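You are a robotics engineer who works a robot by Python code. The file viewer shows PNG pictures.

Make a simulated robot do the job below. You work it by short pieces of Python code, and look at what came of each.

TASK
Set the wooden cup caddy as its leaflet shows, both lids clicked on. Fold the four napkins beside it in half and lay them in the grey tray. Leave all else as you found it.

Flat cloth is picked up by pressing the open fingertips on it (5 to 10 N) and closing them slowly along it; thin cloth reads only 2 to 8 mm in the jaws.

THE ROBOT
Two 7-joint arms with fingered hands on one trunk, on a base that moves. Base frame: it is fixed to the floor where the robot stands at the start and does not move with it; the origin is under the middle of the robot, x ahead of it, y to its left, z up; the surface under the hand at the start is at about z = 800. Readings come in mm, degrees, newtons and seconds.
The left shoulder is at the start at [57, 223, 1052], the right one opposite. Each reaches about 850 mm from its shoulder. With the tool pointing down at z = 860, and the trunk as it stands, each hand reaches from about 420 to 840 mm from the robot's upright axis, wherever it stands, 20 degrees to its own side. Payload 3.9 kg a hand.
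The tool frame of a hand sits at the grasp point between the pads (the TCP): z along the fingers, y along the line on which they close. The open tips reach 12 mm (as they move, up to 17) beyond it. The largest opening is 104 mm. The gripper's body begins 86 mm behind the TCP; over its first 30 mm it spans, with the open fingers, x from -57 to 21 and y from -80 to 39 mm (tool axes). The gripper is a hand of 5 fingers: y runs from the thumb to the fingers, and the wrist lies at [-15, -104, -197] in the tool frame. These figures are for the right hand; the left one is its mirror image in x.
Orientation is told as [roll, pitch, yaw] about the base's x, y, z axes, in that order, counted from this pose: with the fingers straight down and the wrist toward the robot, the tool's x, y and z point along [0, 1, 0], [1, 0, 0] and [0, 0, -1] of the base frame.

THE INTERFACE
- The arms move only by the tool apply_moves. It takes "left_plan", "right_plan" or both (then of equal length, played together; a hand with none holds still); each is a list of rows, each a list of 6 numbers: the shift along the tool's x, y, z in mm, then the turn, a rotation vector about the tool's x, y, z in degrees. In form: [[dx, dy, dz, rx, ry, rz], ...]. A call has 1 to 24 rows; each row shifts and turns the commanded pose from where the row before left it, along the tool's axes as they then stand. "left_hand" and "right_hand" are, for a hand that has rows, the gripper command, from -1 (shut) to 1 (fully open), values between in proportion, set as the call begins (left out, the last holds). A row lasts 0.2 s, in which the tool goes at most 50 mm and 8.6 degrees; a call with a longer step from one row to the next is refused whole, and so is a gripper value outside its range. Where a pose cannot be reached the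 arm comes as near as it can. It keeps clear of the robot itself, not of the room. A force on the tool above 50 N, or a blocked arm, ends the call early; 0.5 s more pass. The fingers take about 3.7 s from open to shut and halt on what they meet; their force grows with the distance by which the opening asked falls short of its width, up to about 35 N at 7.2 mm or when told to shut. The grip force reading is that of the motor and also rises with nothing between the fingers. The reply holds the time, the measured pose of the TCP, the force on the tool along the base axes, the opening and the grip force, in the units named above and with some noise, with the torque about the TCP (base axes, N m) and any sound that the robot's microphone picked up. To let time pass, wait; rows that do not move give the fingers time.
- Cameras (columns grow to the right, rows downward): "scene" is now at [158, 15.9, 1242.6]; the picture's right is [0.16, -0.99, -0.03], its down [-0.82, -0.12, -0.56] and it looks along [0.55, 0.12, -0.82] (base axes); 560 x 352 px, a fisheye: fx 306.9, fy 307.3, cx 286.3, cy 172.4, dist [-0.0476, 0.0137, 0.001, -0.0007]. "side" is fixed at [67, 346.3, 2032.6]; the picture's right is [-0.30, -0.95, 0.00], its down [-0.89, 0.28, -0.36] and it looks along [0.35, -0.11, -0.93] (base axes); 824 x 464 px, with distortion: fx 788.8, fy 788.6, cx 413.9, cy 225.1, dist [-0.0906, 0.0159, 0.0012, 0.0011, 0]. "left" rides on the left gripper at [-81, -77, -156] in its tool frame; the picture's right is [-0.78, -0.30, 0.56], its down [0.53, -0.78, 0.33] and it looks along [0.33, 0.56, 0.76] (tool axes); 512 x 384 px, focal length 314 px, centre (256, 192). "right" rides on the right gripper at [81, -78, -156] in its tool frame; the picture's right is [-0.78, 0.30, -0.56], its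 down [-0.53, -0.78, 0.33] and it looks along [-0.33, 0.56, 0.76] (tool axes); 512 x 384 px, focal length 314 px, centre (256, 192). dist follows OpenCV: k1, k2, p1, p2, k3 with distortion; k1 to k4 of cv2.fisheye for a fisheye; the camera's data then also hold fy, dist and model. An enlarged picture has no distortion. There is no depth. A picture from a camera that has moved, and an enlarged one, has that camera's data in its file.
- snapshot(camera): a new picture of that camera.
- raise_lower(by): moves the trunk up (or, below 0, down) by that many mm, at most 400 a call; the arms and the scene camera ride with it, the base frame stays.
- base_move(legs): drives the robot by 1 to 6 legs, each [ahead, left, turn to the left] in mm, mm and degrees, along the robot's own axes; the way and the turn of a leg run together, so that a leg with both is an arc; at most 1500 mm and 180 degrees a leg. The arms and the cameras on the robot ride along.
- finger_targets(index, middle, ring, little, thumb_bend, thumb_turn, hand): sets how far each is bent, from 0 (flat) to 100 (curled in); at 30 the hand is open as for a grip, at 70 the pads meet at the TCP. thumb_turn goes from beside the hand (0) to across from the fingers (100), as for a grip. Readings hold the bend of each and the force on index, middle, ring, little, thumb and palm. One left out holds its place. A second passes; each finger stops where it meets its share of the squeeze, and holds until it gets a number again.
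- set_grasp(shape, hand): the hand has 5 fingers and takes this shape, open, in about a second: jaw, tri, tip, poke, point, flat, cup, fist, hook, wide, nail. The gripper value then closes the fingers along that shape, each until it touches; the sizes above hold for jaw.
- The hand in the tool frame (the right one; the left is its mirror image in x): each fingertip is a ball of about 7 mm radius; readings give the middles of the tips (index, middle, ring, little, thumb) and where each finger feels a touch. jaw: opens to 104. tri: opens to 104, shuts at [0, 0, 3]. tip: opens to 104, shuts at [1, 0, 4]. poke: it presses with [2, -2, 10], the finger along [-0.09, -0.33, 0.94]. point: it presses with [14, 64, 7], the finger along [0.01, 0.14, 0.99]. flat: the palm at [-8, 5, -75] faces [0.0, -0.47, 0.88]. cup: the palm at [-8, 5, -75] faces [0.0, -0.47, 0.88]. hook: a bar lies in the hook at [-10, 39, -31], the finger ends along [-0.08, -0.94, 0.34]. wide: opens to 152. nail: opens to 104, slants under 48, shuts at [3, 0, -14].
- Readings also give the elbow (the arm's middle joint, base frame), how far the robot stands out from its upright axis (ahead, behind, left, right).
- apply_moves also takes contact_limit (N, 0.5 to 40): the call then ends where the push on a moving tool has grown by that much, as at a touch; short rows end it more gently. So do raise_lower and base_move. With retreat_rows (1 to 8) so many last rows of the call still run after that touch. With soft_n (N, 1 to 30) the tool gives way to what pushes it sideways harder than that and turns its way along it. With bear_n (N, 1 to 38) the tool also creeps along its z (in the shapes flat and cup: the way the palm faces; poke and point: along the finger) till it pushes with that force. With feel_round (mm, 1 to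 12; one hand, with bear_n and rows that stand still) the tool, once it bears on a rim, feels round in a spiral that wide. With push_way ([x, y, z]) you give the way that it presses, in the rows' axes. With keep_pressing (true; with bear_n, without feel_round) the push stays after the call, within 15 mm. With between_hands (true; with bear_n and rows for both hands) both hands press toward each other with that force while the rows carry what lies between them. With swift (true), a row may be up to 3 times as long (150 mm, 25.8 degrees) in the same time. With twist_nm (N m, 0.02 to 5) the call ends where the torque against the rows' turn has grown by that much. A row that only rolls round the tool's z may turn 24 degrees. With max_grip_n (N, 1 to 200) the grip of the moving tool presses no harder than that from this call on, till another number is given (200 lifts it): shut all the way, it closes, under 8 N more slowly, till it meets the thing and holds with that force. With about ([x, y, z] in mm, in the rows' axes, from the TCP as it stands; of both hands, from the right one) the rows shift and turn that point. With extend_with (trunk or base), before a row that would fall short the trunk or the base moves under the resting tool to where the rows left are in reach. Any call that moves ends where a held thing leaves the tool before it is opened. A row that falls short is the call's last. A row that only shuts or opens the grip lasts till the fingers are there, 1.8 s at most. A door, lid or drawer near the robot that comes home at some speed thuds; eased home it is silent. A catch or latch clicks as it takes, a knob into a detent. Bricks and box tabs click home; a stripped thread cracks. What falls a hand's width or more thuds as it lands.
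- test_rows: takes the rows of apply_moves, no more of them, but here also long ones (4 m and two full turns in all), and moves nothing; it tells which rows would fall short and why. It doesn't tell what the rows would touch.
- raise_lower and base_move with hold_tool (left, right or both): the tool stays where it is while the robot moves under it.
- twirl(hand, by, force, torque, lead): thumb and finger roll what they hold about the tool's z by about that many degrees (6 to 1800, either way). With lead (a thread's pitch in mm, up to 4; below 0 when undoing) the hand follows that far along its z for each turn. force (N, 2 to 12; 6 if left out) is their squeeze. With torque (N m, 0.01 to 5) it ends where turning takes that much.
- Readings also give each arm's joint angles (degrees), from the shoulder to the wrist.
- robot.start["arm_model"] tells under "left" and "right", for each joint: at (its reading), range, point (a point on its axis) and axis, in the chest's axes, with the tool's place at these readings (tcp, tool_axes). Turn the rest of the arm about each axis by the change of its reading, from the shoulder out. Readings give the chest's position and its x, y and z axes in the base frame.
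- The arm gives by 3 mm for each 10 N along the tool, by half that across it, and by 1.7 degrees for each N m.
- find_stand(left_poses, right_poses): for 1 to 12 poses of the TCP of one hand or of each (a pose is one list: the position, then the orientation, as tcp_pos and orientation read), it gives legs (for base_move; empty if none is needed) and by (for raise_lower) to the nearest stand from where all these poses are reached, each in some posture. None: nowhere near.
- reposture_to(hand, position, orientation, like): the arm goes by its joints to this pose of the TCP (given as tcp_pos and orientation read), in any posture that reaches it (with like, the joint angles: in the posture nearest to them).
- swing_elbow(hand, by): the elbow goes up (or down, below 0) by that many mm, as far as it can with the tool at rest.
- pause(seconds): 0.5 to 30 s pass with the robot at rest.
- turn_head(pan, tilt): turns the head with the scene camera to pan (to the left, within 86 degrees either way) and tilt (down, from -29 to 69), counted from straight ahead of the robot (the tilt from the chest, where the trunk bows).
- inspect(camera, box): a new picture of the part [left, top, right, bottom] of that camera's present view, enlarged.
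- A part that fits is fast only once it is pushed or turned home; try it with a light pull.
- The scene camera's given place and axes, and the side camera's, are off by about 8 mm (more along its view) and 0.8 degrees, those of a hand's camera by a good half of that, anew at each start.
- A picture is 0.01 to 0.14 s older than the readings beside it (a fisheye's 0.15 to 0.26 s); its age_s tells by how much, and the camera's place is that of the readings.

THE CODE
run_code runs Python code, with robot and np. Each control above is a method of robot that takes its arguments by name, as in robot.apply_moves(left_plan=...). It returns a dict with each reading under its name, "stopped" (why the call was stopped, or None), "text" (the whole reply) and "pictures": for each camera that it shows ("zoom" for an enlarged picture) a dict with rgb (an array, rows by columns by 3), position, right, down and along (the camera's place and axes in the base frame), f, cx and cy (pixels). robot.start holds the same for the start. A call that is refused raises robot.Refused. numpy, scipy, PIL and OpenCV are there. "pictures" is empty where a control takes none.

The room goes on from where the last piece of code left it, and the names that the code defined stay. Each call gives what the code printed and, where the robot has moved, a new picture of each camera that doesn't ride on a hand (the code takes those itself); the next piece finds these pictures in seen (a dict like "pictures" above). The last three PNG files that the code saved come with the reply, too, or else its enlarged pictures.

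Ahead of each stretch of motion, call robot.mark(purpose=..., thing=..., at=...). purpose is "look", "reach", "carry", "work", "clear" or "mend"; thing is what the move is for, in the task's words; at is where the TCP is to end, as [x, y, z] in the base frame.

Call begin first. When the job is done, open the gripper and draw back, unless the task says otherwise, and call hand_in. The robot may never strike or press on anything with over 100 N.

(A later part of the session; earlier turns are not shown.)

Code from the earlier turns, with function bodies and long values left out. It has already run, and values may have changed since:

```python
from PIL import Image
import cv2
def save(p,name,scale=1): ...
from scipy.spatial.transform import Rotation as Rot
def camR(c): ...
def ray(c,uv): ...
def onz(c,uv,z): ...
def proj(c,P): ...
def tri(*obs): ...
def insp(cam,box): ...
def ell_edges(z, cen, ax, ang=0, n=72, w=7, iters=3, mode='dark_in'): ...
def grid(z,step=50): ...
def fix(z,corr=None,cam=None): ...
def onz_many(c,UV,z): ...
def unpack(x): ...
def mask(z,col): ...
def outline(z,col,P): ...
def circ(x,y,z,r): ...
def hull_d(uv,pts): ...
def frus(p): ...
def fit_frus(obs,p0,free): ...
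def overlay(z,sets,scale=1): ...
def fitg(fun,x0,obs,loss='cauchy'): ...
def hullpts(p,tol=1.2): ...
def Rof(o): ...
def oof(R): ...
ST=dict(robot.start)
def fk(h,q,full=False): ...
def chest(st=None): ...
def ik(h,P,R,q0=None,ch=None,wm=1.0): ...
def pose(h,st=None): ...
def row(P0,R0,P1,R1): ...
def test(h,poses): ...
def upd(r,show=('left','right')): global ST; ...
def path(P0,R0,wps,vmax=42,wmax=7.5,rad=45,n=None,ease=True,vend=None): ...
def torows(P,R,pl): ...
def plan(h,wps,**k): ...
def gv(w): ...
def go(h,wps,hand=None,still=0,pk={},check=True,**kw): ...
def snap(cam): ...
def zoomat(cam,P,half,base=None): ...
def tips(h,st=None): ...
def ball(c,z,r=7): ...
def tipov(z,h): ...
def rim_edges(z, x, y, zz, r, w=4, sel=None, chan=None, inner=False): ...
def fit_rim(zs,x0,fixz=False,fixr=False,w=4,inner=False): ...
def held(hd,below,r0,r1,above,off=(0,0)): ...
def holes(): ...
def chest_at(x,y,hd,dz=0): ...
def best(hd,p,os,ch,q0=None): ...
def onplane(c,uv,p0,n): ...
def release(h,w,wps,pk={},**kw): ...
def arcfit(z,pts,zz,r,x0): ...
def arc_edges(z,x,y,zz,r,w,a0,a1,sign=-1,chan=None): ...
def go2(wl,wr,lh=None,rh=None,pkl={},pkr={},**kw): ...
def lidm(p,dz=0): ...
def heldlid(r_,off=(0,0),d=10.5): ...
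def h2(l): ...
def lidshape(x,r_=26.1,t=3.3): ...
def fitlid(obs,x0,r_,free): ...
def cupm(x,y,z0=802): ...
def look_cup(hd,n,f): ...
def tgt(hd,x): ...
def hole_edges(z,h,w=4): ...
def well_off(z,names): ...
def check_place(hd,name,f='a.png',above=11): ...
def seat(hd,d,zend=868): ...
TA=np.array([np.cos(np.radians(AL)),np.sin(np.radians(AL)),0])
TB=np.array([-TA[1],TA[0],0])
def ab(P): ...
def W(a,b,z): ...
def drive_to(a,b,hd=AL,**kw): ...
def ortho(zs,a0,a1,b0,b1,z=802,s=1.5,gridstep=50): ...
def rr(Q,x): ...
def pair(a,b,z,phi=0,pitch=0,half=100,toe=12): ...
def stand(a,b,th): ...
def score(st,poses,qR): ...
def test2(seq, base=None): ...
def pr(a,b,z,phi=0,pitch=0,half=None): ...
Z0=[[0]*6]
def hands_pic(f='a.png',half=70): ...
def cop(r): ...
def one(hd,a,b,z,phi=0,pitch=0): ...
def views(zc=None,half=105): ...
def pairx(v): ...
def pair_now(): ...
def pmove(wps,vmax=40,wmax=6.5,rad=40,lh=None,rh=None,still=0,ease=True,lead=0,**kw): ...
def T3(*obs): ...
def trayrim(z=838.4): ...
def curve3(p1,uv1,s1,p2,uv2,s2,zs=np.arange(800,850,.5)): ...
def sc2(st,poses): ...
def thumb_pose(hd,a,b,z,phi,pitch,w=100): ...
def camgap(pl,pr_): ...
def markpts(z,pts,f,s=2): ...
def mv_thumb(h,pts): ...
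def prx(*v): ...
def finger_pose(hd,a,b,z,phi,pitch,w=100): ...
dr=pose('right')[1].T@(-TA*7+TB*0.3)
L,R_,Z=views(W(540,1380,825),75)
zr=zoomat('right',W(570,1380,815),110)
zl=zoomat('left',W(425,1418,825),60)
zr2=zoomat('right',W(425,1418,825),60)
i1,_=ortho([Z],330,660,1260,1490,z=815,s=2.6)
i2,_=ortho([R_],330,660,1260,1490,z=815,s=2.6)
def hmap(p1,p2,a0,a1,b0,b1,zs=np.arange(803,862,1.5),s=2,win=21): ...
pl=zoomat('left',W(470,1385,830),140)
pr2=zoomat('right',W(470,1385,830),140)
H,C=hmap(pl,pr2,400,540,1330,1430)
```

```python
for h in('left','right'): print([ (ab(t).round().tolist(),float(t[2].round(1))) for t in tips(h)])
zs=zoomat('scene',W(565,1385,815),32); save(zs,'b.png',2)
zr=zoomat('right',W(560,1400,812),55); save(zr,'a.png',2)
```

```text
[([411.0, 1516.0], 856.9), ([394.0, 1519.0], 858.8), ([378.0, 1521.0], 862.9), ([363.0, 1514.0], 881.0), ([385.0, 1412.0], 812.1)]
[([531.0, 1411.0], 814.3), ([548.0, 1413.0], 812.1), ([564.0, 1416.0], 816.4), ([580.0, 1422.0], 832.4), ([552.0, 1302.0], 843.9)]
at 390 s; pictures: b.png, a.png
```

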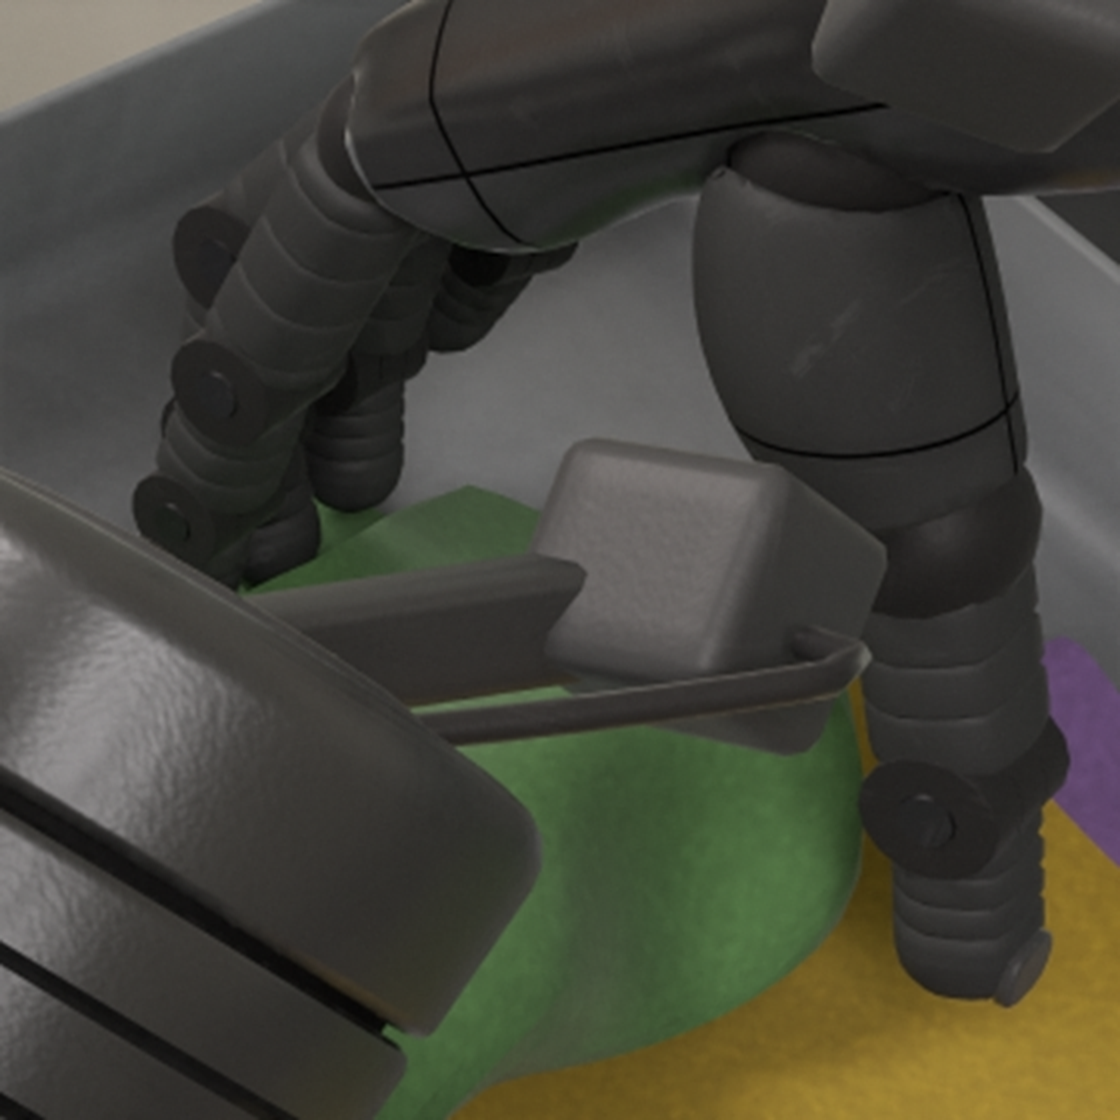

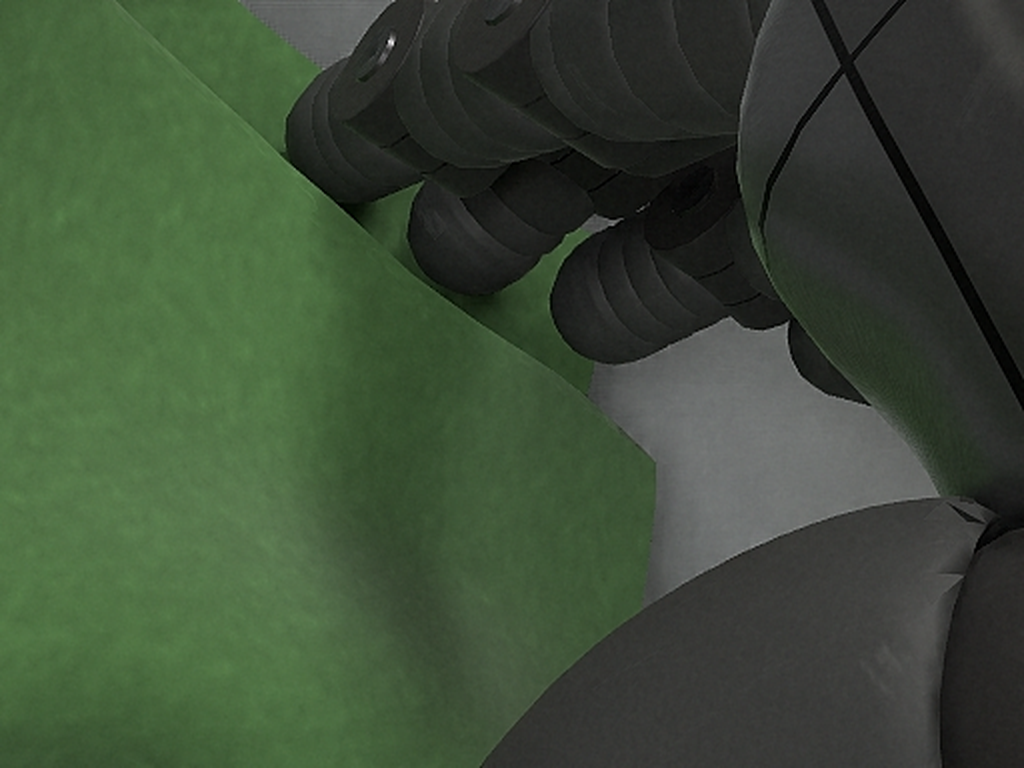

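```python
import inspect as _ins
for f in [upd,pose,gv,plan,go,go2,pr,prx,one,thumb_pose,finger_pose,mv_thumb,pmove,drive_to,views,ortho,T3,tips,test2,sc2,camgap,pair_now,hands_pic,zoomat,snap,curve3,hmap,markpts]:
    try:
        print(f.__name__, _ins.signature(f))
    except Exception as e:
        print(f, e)
L,R_,Z=views(W(490,1380,815),150)
print(pose('left'),pose('right'))
```

```text
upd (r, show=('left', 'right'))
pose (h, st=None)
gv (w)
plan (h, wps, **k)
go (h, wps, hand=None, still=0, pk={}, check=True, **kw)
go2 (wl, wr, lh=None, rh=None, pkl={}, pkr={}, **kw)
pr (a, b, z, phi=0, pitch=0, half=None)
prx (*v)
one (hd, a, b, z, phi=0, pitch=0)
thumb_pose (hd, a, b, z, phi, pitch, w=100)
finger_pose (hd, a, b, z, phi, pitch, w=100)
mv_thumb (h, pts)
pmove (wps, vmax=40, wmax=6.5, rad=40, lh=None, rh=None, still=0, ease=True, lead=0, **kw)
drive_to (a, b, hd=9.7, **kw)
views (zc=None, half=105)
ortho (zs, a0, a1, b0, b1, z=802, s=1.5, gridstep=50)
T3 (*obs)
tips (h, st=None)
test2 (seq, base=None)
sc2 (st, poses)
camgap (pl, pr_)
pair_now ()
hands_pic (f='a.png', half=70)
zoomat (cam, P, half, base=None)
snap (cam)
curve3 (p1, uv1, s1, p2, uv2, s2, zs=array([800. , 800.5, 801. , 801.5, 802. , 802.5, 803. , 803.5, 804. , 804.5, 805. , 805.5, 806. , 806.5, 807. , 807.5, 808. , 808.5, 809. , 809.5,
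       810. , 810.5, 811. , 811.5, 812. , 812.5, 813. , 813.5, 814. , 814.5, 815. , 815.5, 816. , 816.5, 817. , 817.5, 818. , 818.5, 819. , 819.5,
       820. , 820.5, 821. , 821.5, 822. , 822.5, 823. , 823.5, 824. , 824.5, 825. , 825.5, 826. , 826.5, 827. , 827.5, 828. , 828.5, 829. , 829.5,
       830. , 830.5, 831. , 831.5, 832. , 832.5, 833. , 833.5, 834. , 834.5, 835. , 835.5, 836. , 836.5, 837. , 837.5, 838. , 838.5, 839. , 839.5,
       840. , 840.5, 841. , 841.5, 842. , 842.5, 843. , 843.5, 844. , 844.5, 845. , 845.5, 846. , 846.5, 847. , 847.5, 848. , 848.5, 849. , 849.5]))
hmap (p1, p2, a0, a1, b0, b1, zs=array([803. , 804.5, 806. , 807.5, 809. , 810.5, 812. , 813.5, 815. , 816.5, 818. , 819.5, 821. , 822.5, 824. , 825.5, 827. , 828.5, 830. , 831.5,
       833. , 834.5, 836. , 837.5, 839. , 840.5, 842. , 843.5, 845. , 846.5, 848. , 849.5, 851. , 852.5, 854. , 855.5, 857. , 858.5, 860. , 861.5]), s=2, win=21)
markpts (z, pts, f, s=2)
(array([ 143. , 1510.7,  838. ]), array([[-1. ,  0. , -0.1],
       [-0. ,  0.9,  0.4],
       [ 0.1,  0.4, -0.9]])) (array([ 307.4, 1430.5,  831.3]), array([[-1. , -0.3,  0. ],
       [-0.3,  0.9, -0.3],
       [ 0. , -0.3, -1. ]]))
at 390 s; pictures: b.png, a.png
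```

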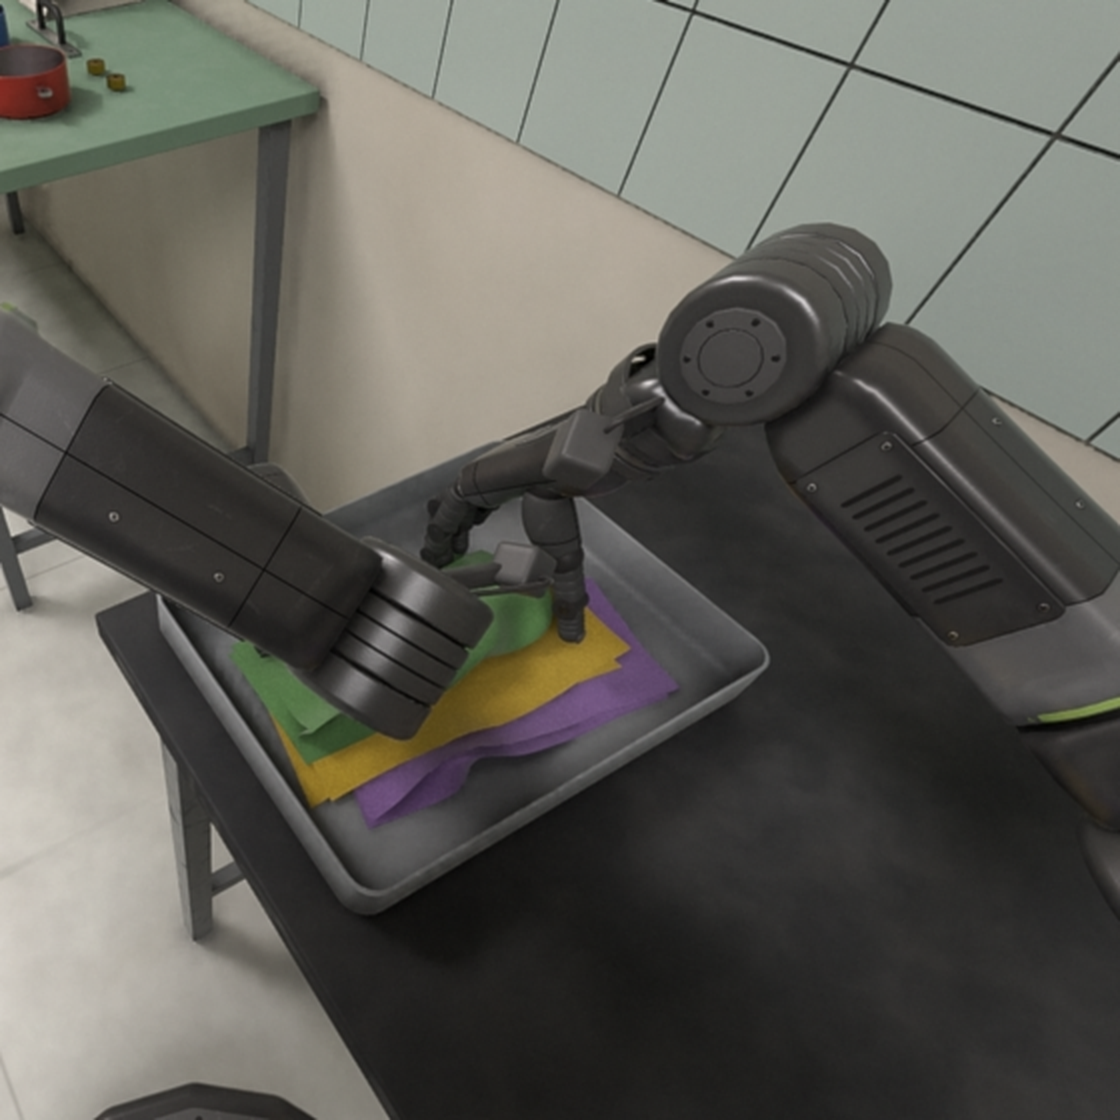

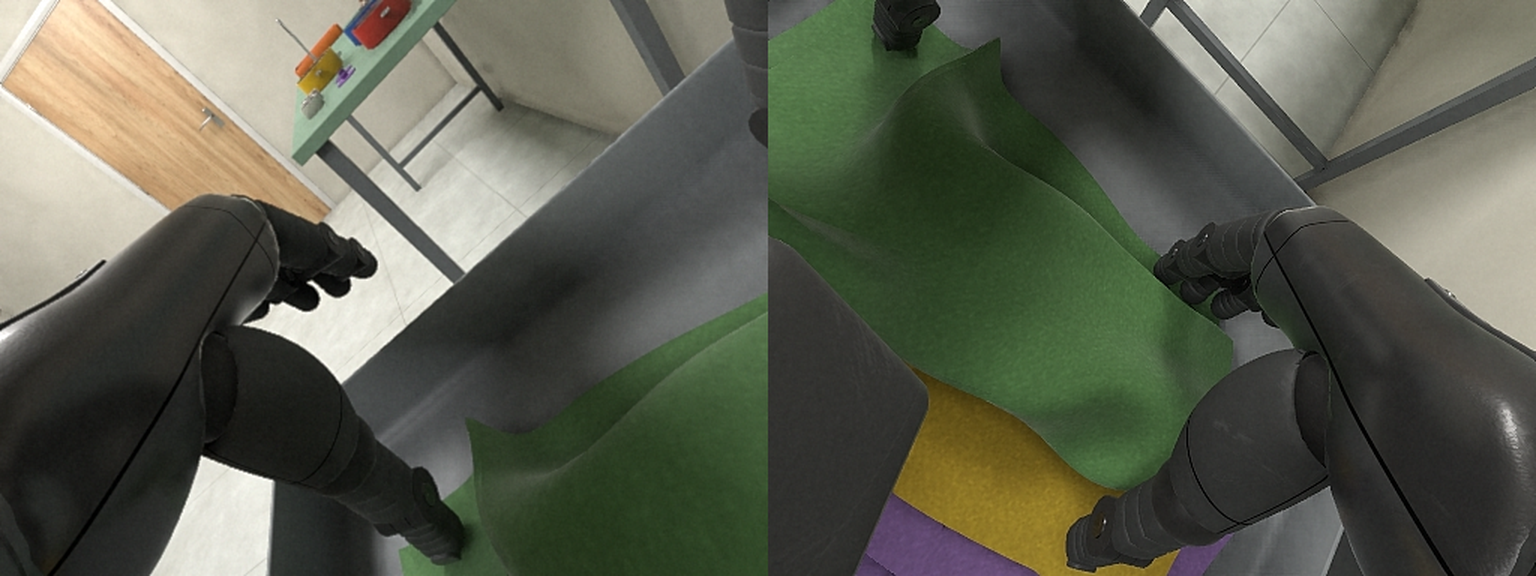

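```python
z1=robot.inspect(camera='right',box=[150,100,400,340])['pictures']['zoom']
save(z1['rgb'],'a.png') if False else None
from PIL import Image
Image.fromarray(z1['rgb']).save('a.png')
z2=robot.inspect(camera='left',box=[230,150,512,384])['pictures']['zoom']
Image.fromarray(z2['rgb']).save('b.png')
s=robot.snapshot(camera='side')['pictures']['side']
Image.fromarray(s['rgb']).save('c.png')
print(z1['rgb'].shape)
```

```text
(384, 512, 3)
at 390 s; pictures: a.png, b.png, c.png
```

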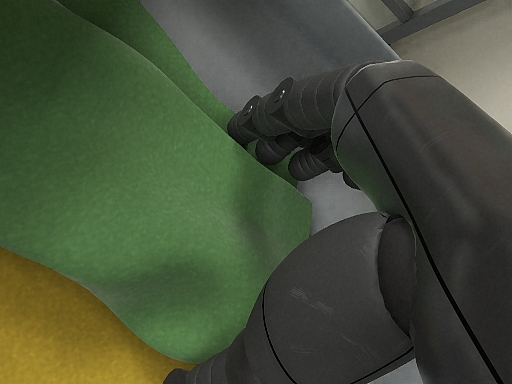

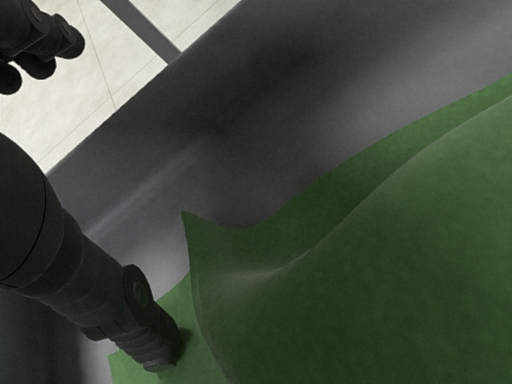

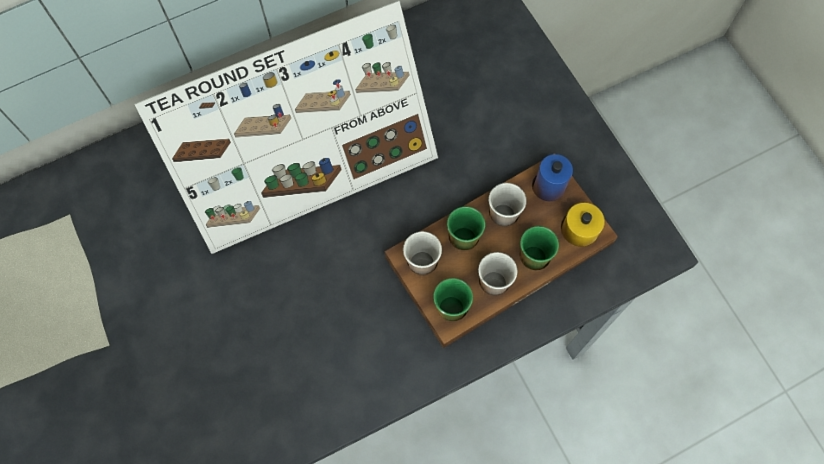

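```python
L,R_,Z=views(W(540,1380,815),45)
for h in('left','right'):
    t=tips(h); print(h,np.c_[ab(t),t[:,2]].round())
print(camgap(pose('left'),pose('right')))
zr=robot.inspect(camera='right',box=[130,110,370,290])['pictures']['zoom']
im=Image.fromarray(zr['rgb']).resize((1024,768),Image.LANCZOS)
import PIL.ImageEnhance as IE
IE.Brightness(im).enhance(1.7).save('a.png')
o1=ortho([R_],330,660,1230,1490,z=815,s=2.2)[0]; o2=ortho([Z],330,660,1230,1490,z=815,s=2.2)[0]
c=Image.new('RGB',(o1.width*2,o1.height)); c.paste(o1,(0,0)); c.paste(o2,(o1.width,0)); IE.Brightness(c).enhance(1.4).save('c.png')
```

```text
left [[ 411. 1516.  857.]
 [ 394. 1519.  859.]
 [ 378. 1521.  863.]
 [ 363. 1514.  881.]
 [ 385. 1412.  812.]]
right [[ 531. 1411.  814.]
 [ 548. 1413.  812.]
 [ 564. 1416.  816.]
 [ 580. 1422.  832.]
 [ 552. 1302.  844.]]
(array([ 462., 1318.,  942.]), array([ 476., 1313., 1005.]), np.float64(65.0))
at 390 s; pictures: b.png, a.png, c.png
```

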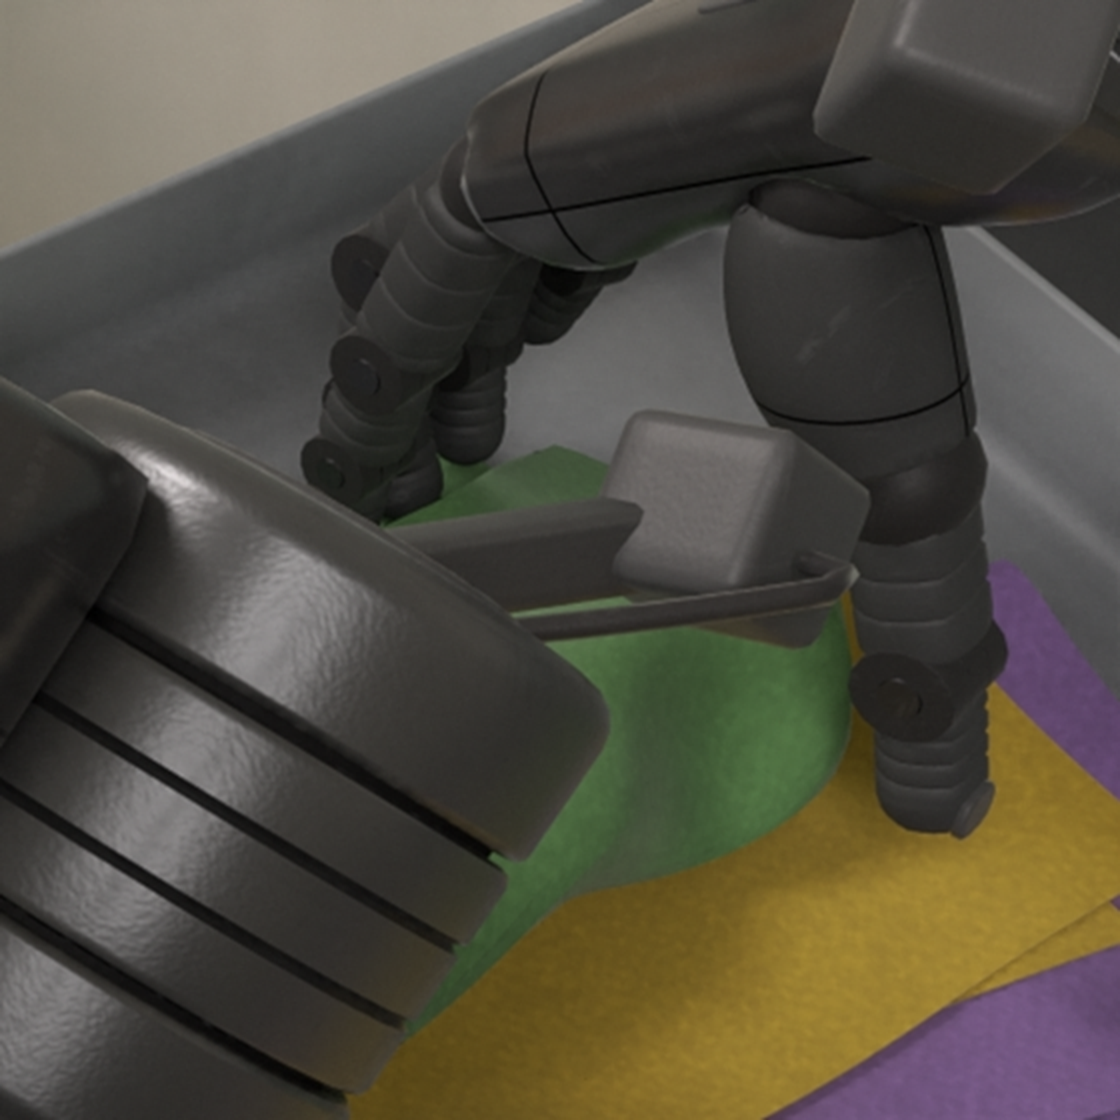

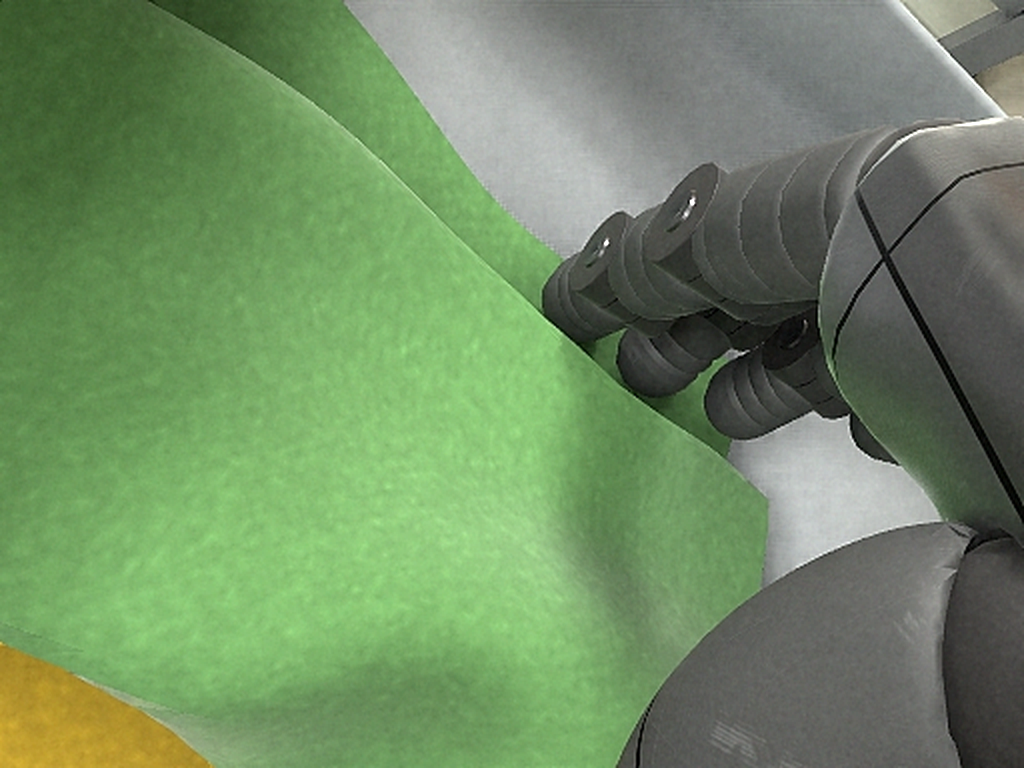

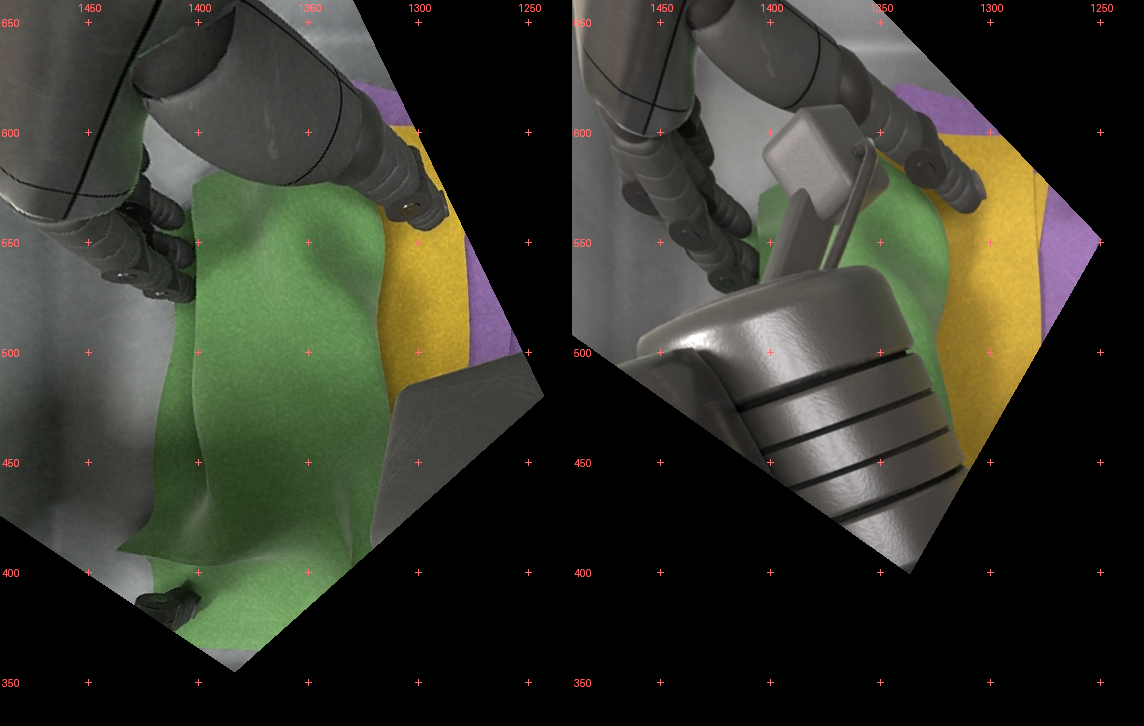

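```python
def tipz(w): return 3.5+5.3*(1-((w-48)/52)**2)
def fpose(hd,a,b,z,phi,pitch,w):
    # pose that puts the middle fingertip at (a,b,z) for opening w
    _,Rm=one(hd,a,b,z,phi,pitch); sx=1 if hd=='right' else -1
    off=np.array([-11*sx,w/2+8.5,tipz(w)]); return (W(a,b,z)-Rm@off,Rm)
P0,R0=pose('right'); p0=fpose('right',548,1413,812,88,15,95); print(P0,p0[0], Rot.from_matrix(R0.T@p0[1]).magnitude()*57.3)
n=10; ps=[fpose('right',548,1413,812.5,88,15+11*(i+1)/n,95-55*(i+1)/n) for i in range(n)]
rows=torows(P0,R0,ps)+Z0
print(np.round(rows,1))
t=robot.test_rows(right_plan=rows)['text']; print(t[:400])
robot.mark(purpose='mend',thing='green napkin',at=[float(x) for x in ps[-1][0]])
r=upd(robot.apply_moves(right_plan=rows,right_hand=gv(40)),('right',))
t=tips('right'); print(np.c_[ab(t),t[:,2]].round(), ST['right_fingertips'])
L,R_,Z=views(W(540,1380,815),45)
```

```text
[ 307.4 1430.5  831.3] [ 308.2 1431.5  831.1] 0.42825197767746775
[[-1.1  3.5 -2.5  1.4  0.2 -0.3]
 [-0.   2.9 -1.8  1.1  0.2  0. ]
 [-0.   2.9 -1.7  1.1  0.2 -0. ]
 [-0.   2.9 -1.5  1.1  0.2  0. ]
 [-0.   2.9 -1.3  1.1  0.2  0. ]
 [-0.   2.9 -1.1  1.1  0.2  0. ]
 [-0.   2.9 -1.   1.1  0.2 -0. ]
 [-0.   2.9 -0.8  1.1  0.2 -0. ]
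 [-0.   2.9 -0.6  1.1  0.2  0. ]
 [-0.   2.9 -0.5  1.1  0.2 -0. ]
 [ 0.   0.   0.   0.   0.   0. ]]
every row is in reach
right fingertips at the last pose, as now bent (base frame): [[276.0, 1506.0, 805.0], [292.0, 1510.0, 803.0], [307.0, 1517.0, 805.0], [322.0, 1529.0, 821.0], [315.0, 1410.0, 856.0]]
t=392.3 stopped=None
 right: pos [298.1, 1461.0, 832.4] ori [5.1, 25.7, 109.0] F [-0.2, 0.4, 0.2] w 21.4 gf 1.0 ff [0.0, 0.0, 0.1, 0.0, 0.0, 0.1]
   q [80.9, 24.2, -58.4, 77.0, 71.5, -96.8, 1.8] elbow [398.0, 1179.0, 968.0]
  left_still pressing with: 5
  right joints allow a turn about the tool's z of: [130.0, -60.0]
[[ 531. 1402.  823.]
 [ 549. 1404.  821.]
 [ 565. 1404.  825.]
 [ 581. 1413.  834.]
 [ 543. 1372.  838.]] [[6.6, 16.3, 3.5], [-11.3, 16.4, 4.3], [-27.0, 11.9, -0.1], [-42.9, 14.2, -12.1], [0.0, -18.9, 2.9]]
at 392 s; pictures: scene, side, b.png, a.png
```

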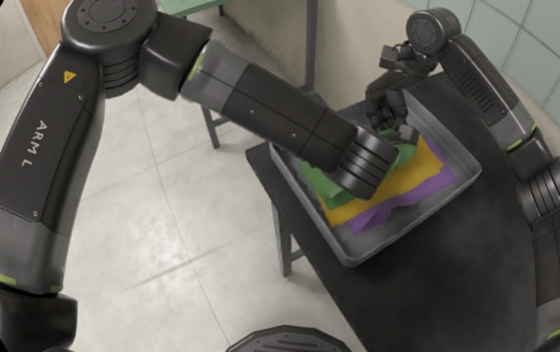

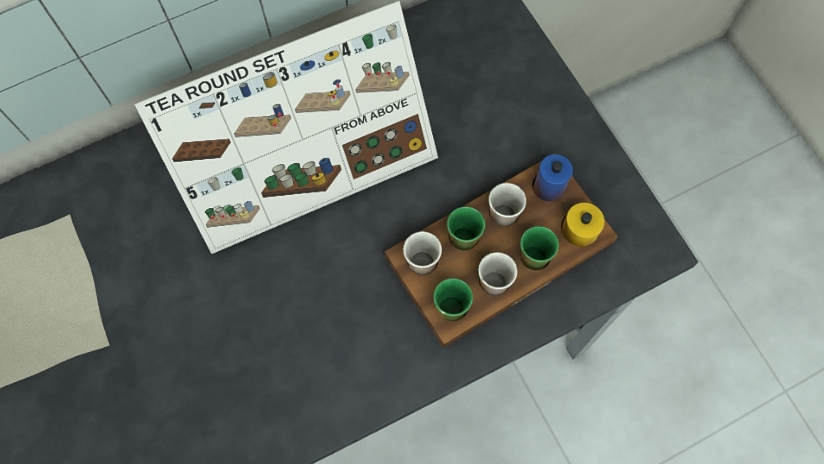

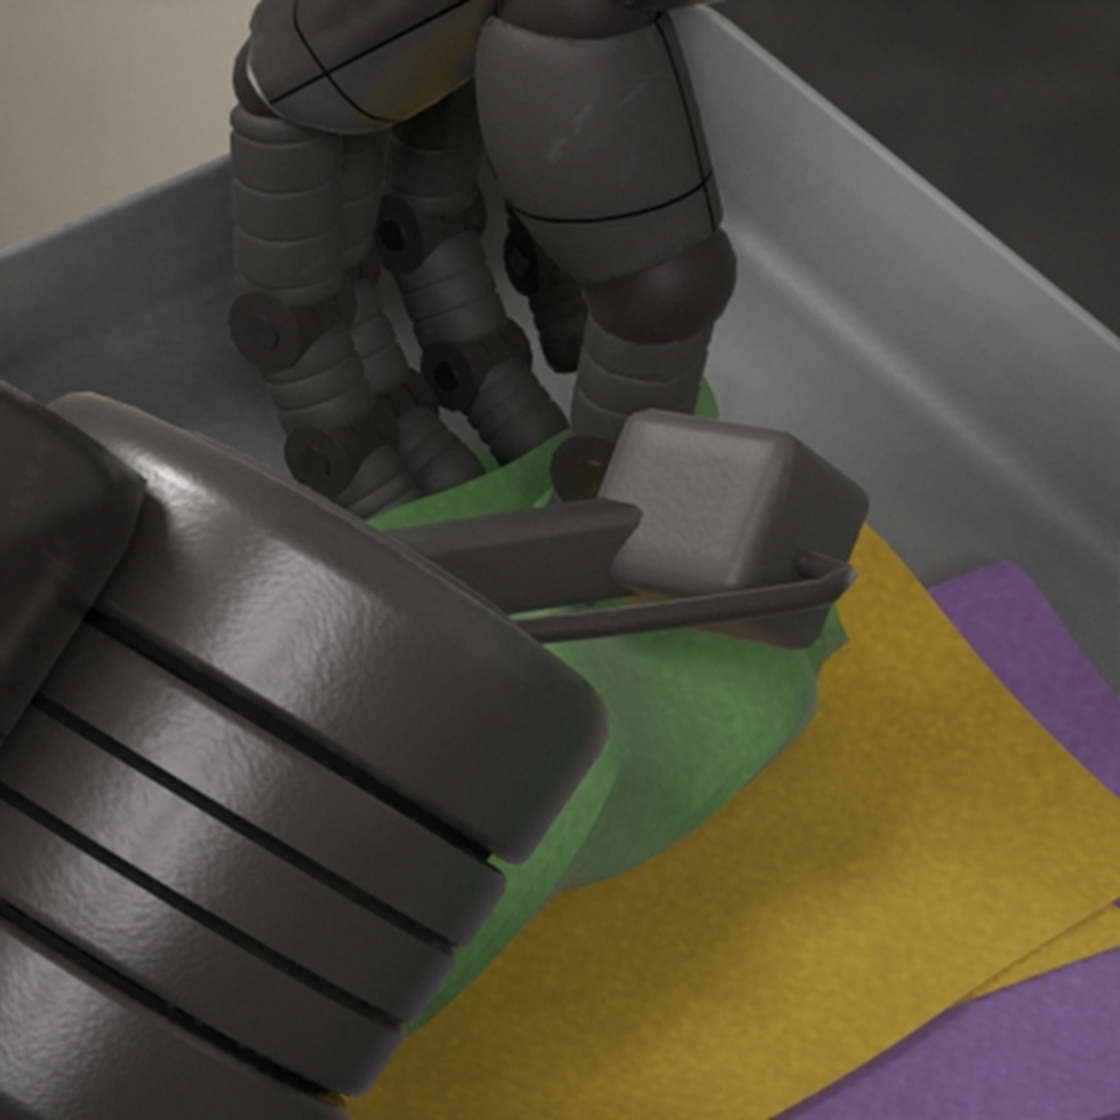

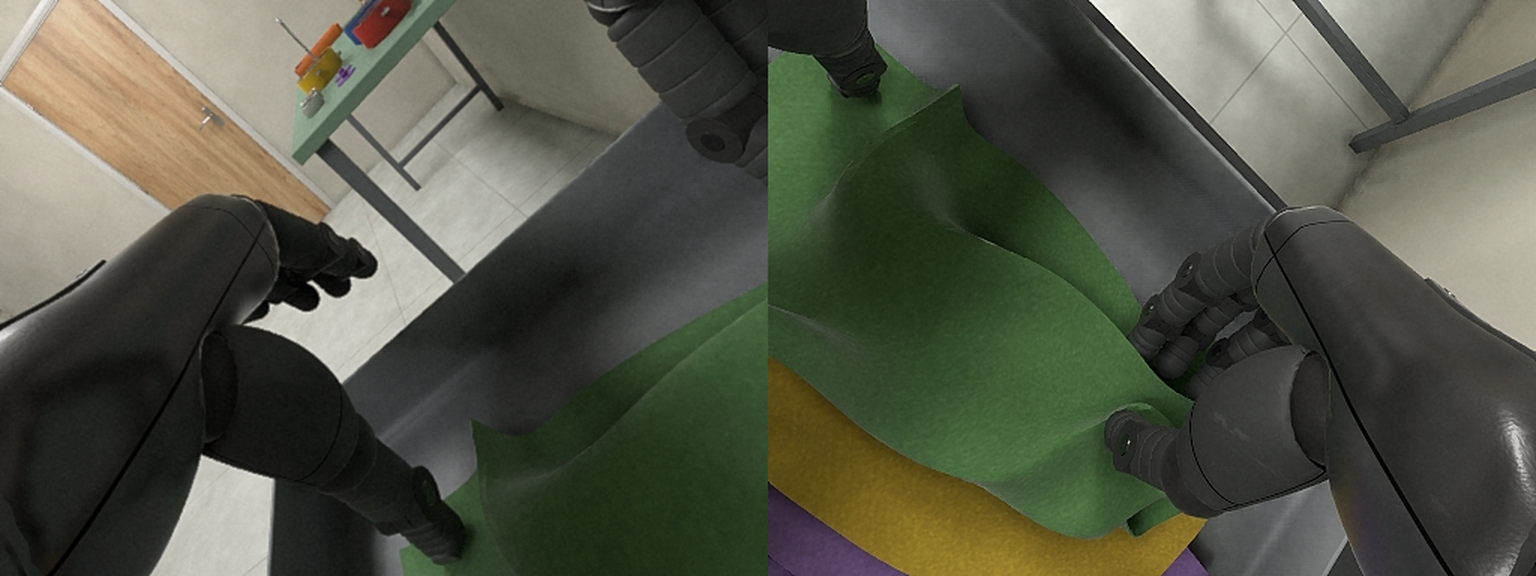

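```python
zr=robot.inspect(camera='right',box=[160,190,360,384])['pictures']['zoom']
im=Image.fromarray(zr['rgb']); im=im.resize((im.width*2,im.height*2),Image.LANCZOS)
IE.Brightness(im).enhance(1.7).save('a.png')
o1=ortho([R_],330,660,1230,1490,z=818,s=2.2)[0]; o2=ortho([Z],330,660,1230,1490,z=818,s=2.2)[0]
c=Image.new('RGB',(o1.width*2,o1.height)); c.paste(o1,(0,0)); c.paste(o2,(o1.width,0)); IE.Brightness(c).enhance(1.4).save('c.png')
print(R_['position'],ab(np.array(R_['position'])))
```

```text
[ 234.4 1439.1 1012.6] [ 473.5 1379. ]
at 392 s; pictures: a.png, c.png
```

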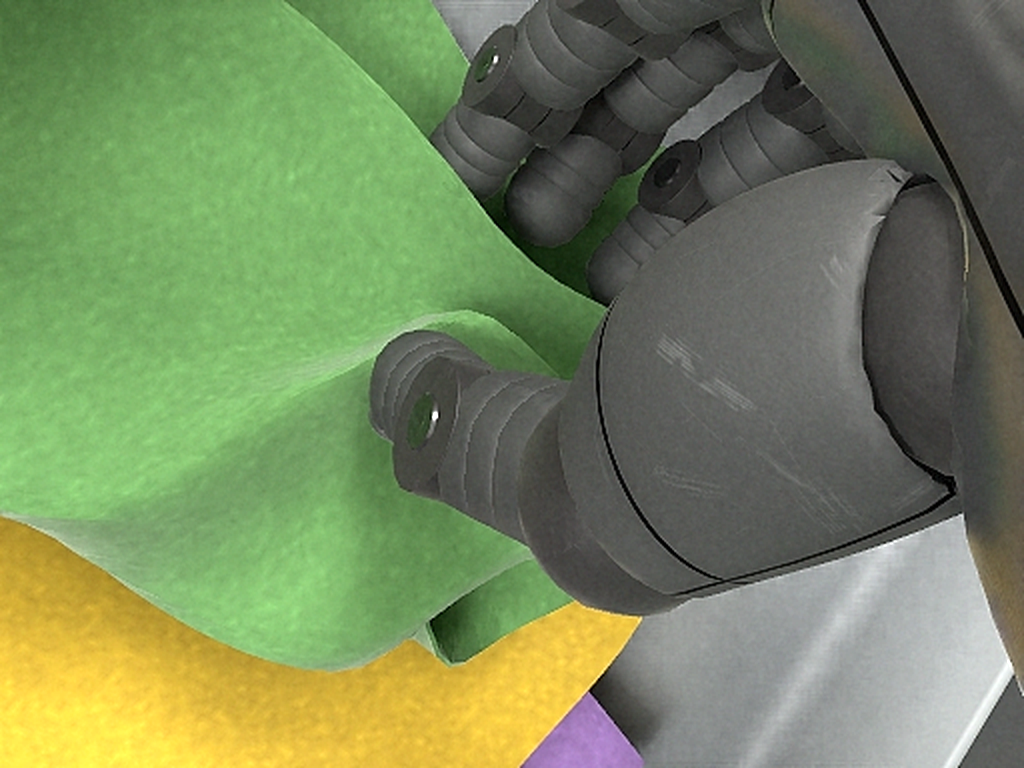

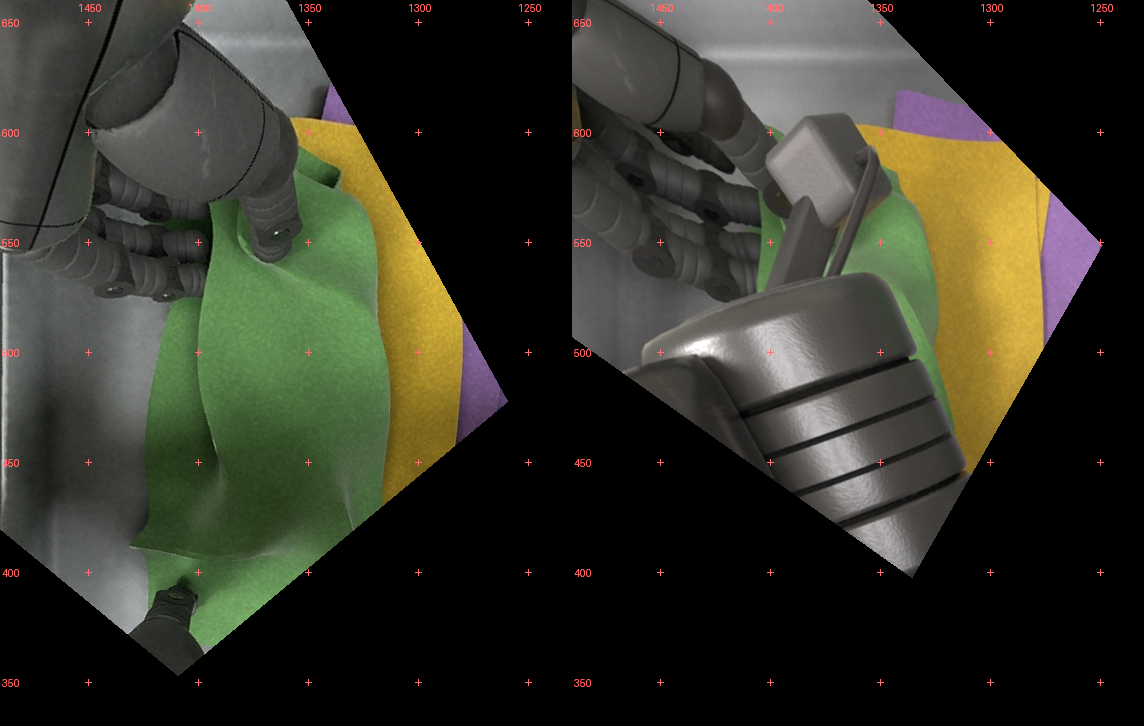

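```python
robot.mark(purpose='mend',thing='green napkin',at=[float(x) for x in W(540,1375,865)])
r=upd(robot.apply_moves(right_plan=Z0*3,right_hand=-1,max_grip_n=15),('right',))
r=go('right',[one('right',540,1372,868,88,18)],pk=dict(vmax=20))
L,R_,Z=views(W(540,1380,830),55)
```

```text
t=393.7 stopped=None
 right: pos [298.2, 1460.9, 832.3] ori [5.1, 25.7, 109.0] F [-0.1, 0.1, 0.3] w 8.6 gf 15.1 ff [0.0, 0.2, 0.0, 0.0, 0.0, 0.0]
   q [80.9, 24.2, -58.4, 77.1, 71.5, -96.8, 1.8] elbow [398.0, 1178.0, 968.0]
  left_mean force: [0.6, 1.7, 6.17]
  left_still pressing with: 5
  right_mean force: [-0.19, 0.28, 0.09]
  right joints allow a turn about the tool's z of: [130.0, -60.0]
t=395.4 stopped=None
 right: pos [301.0, 1443.4, 868.2] ori [3.1, 18.2, 108.3] F [-0.2, 0.4, 0.1] w 2.9 gf 15.1 ff [0.0, 0.0, 0.0, 0.1, 0.0, 0.0]
   q [79.9, 30.6, -53.9, 89.2, 72.5, -95.4, 5.4] elbow [422.0, 1149.0, 970.0]
  left_still pressing with: 5
  right joints allow a turn about the tool's z of: [150.0, -80.0]
at 395 s; pictures: scene, side, b.png, a.png
```

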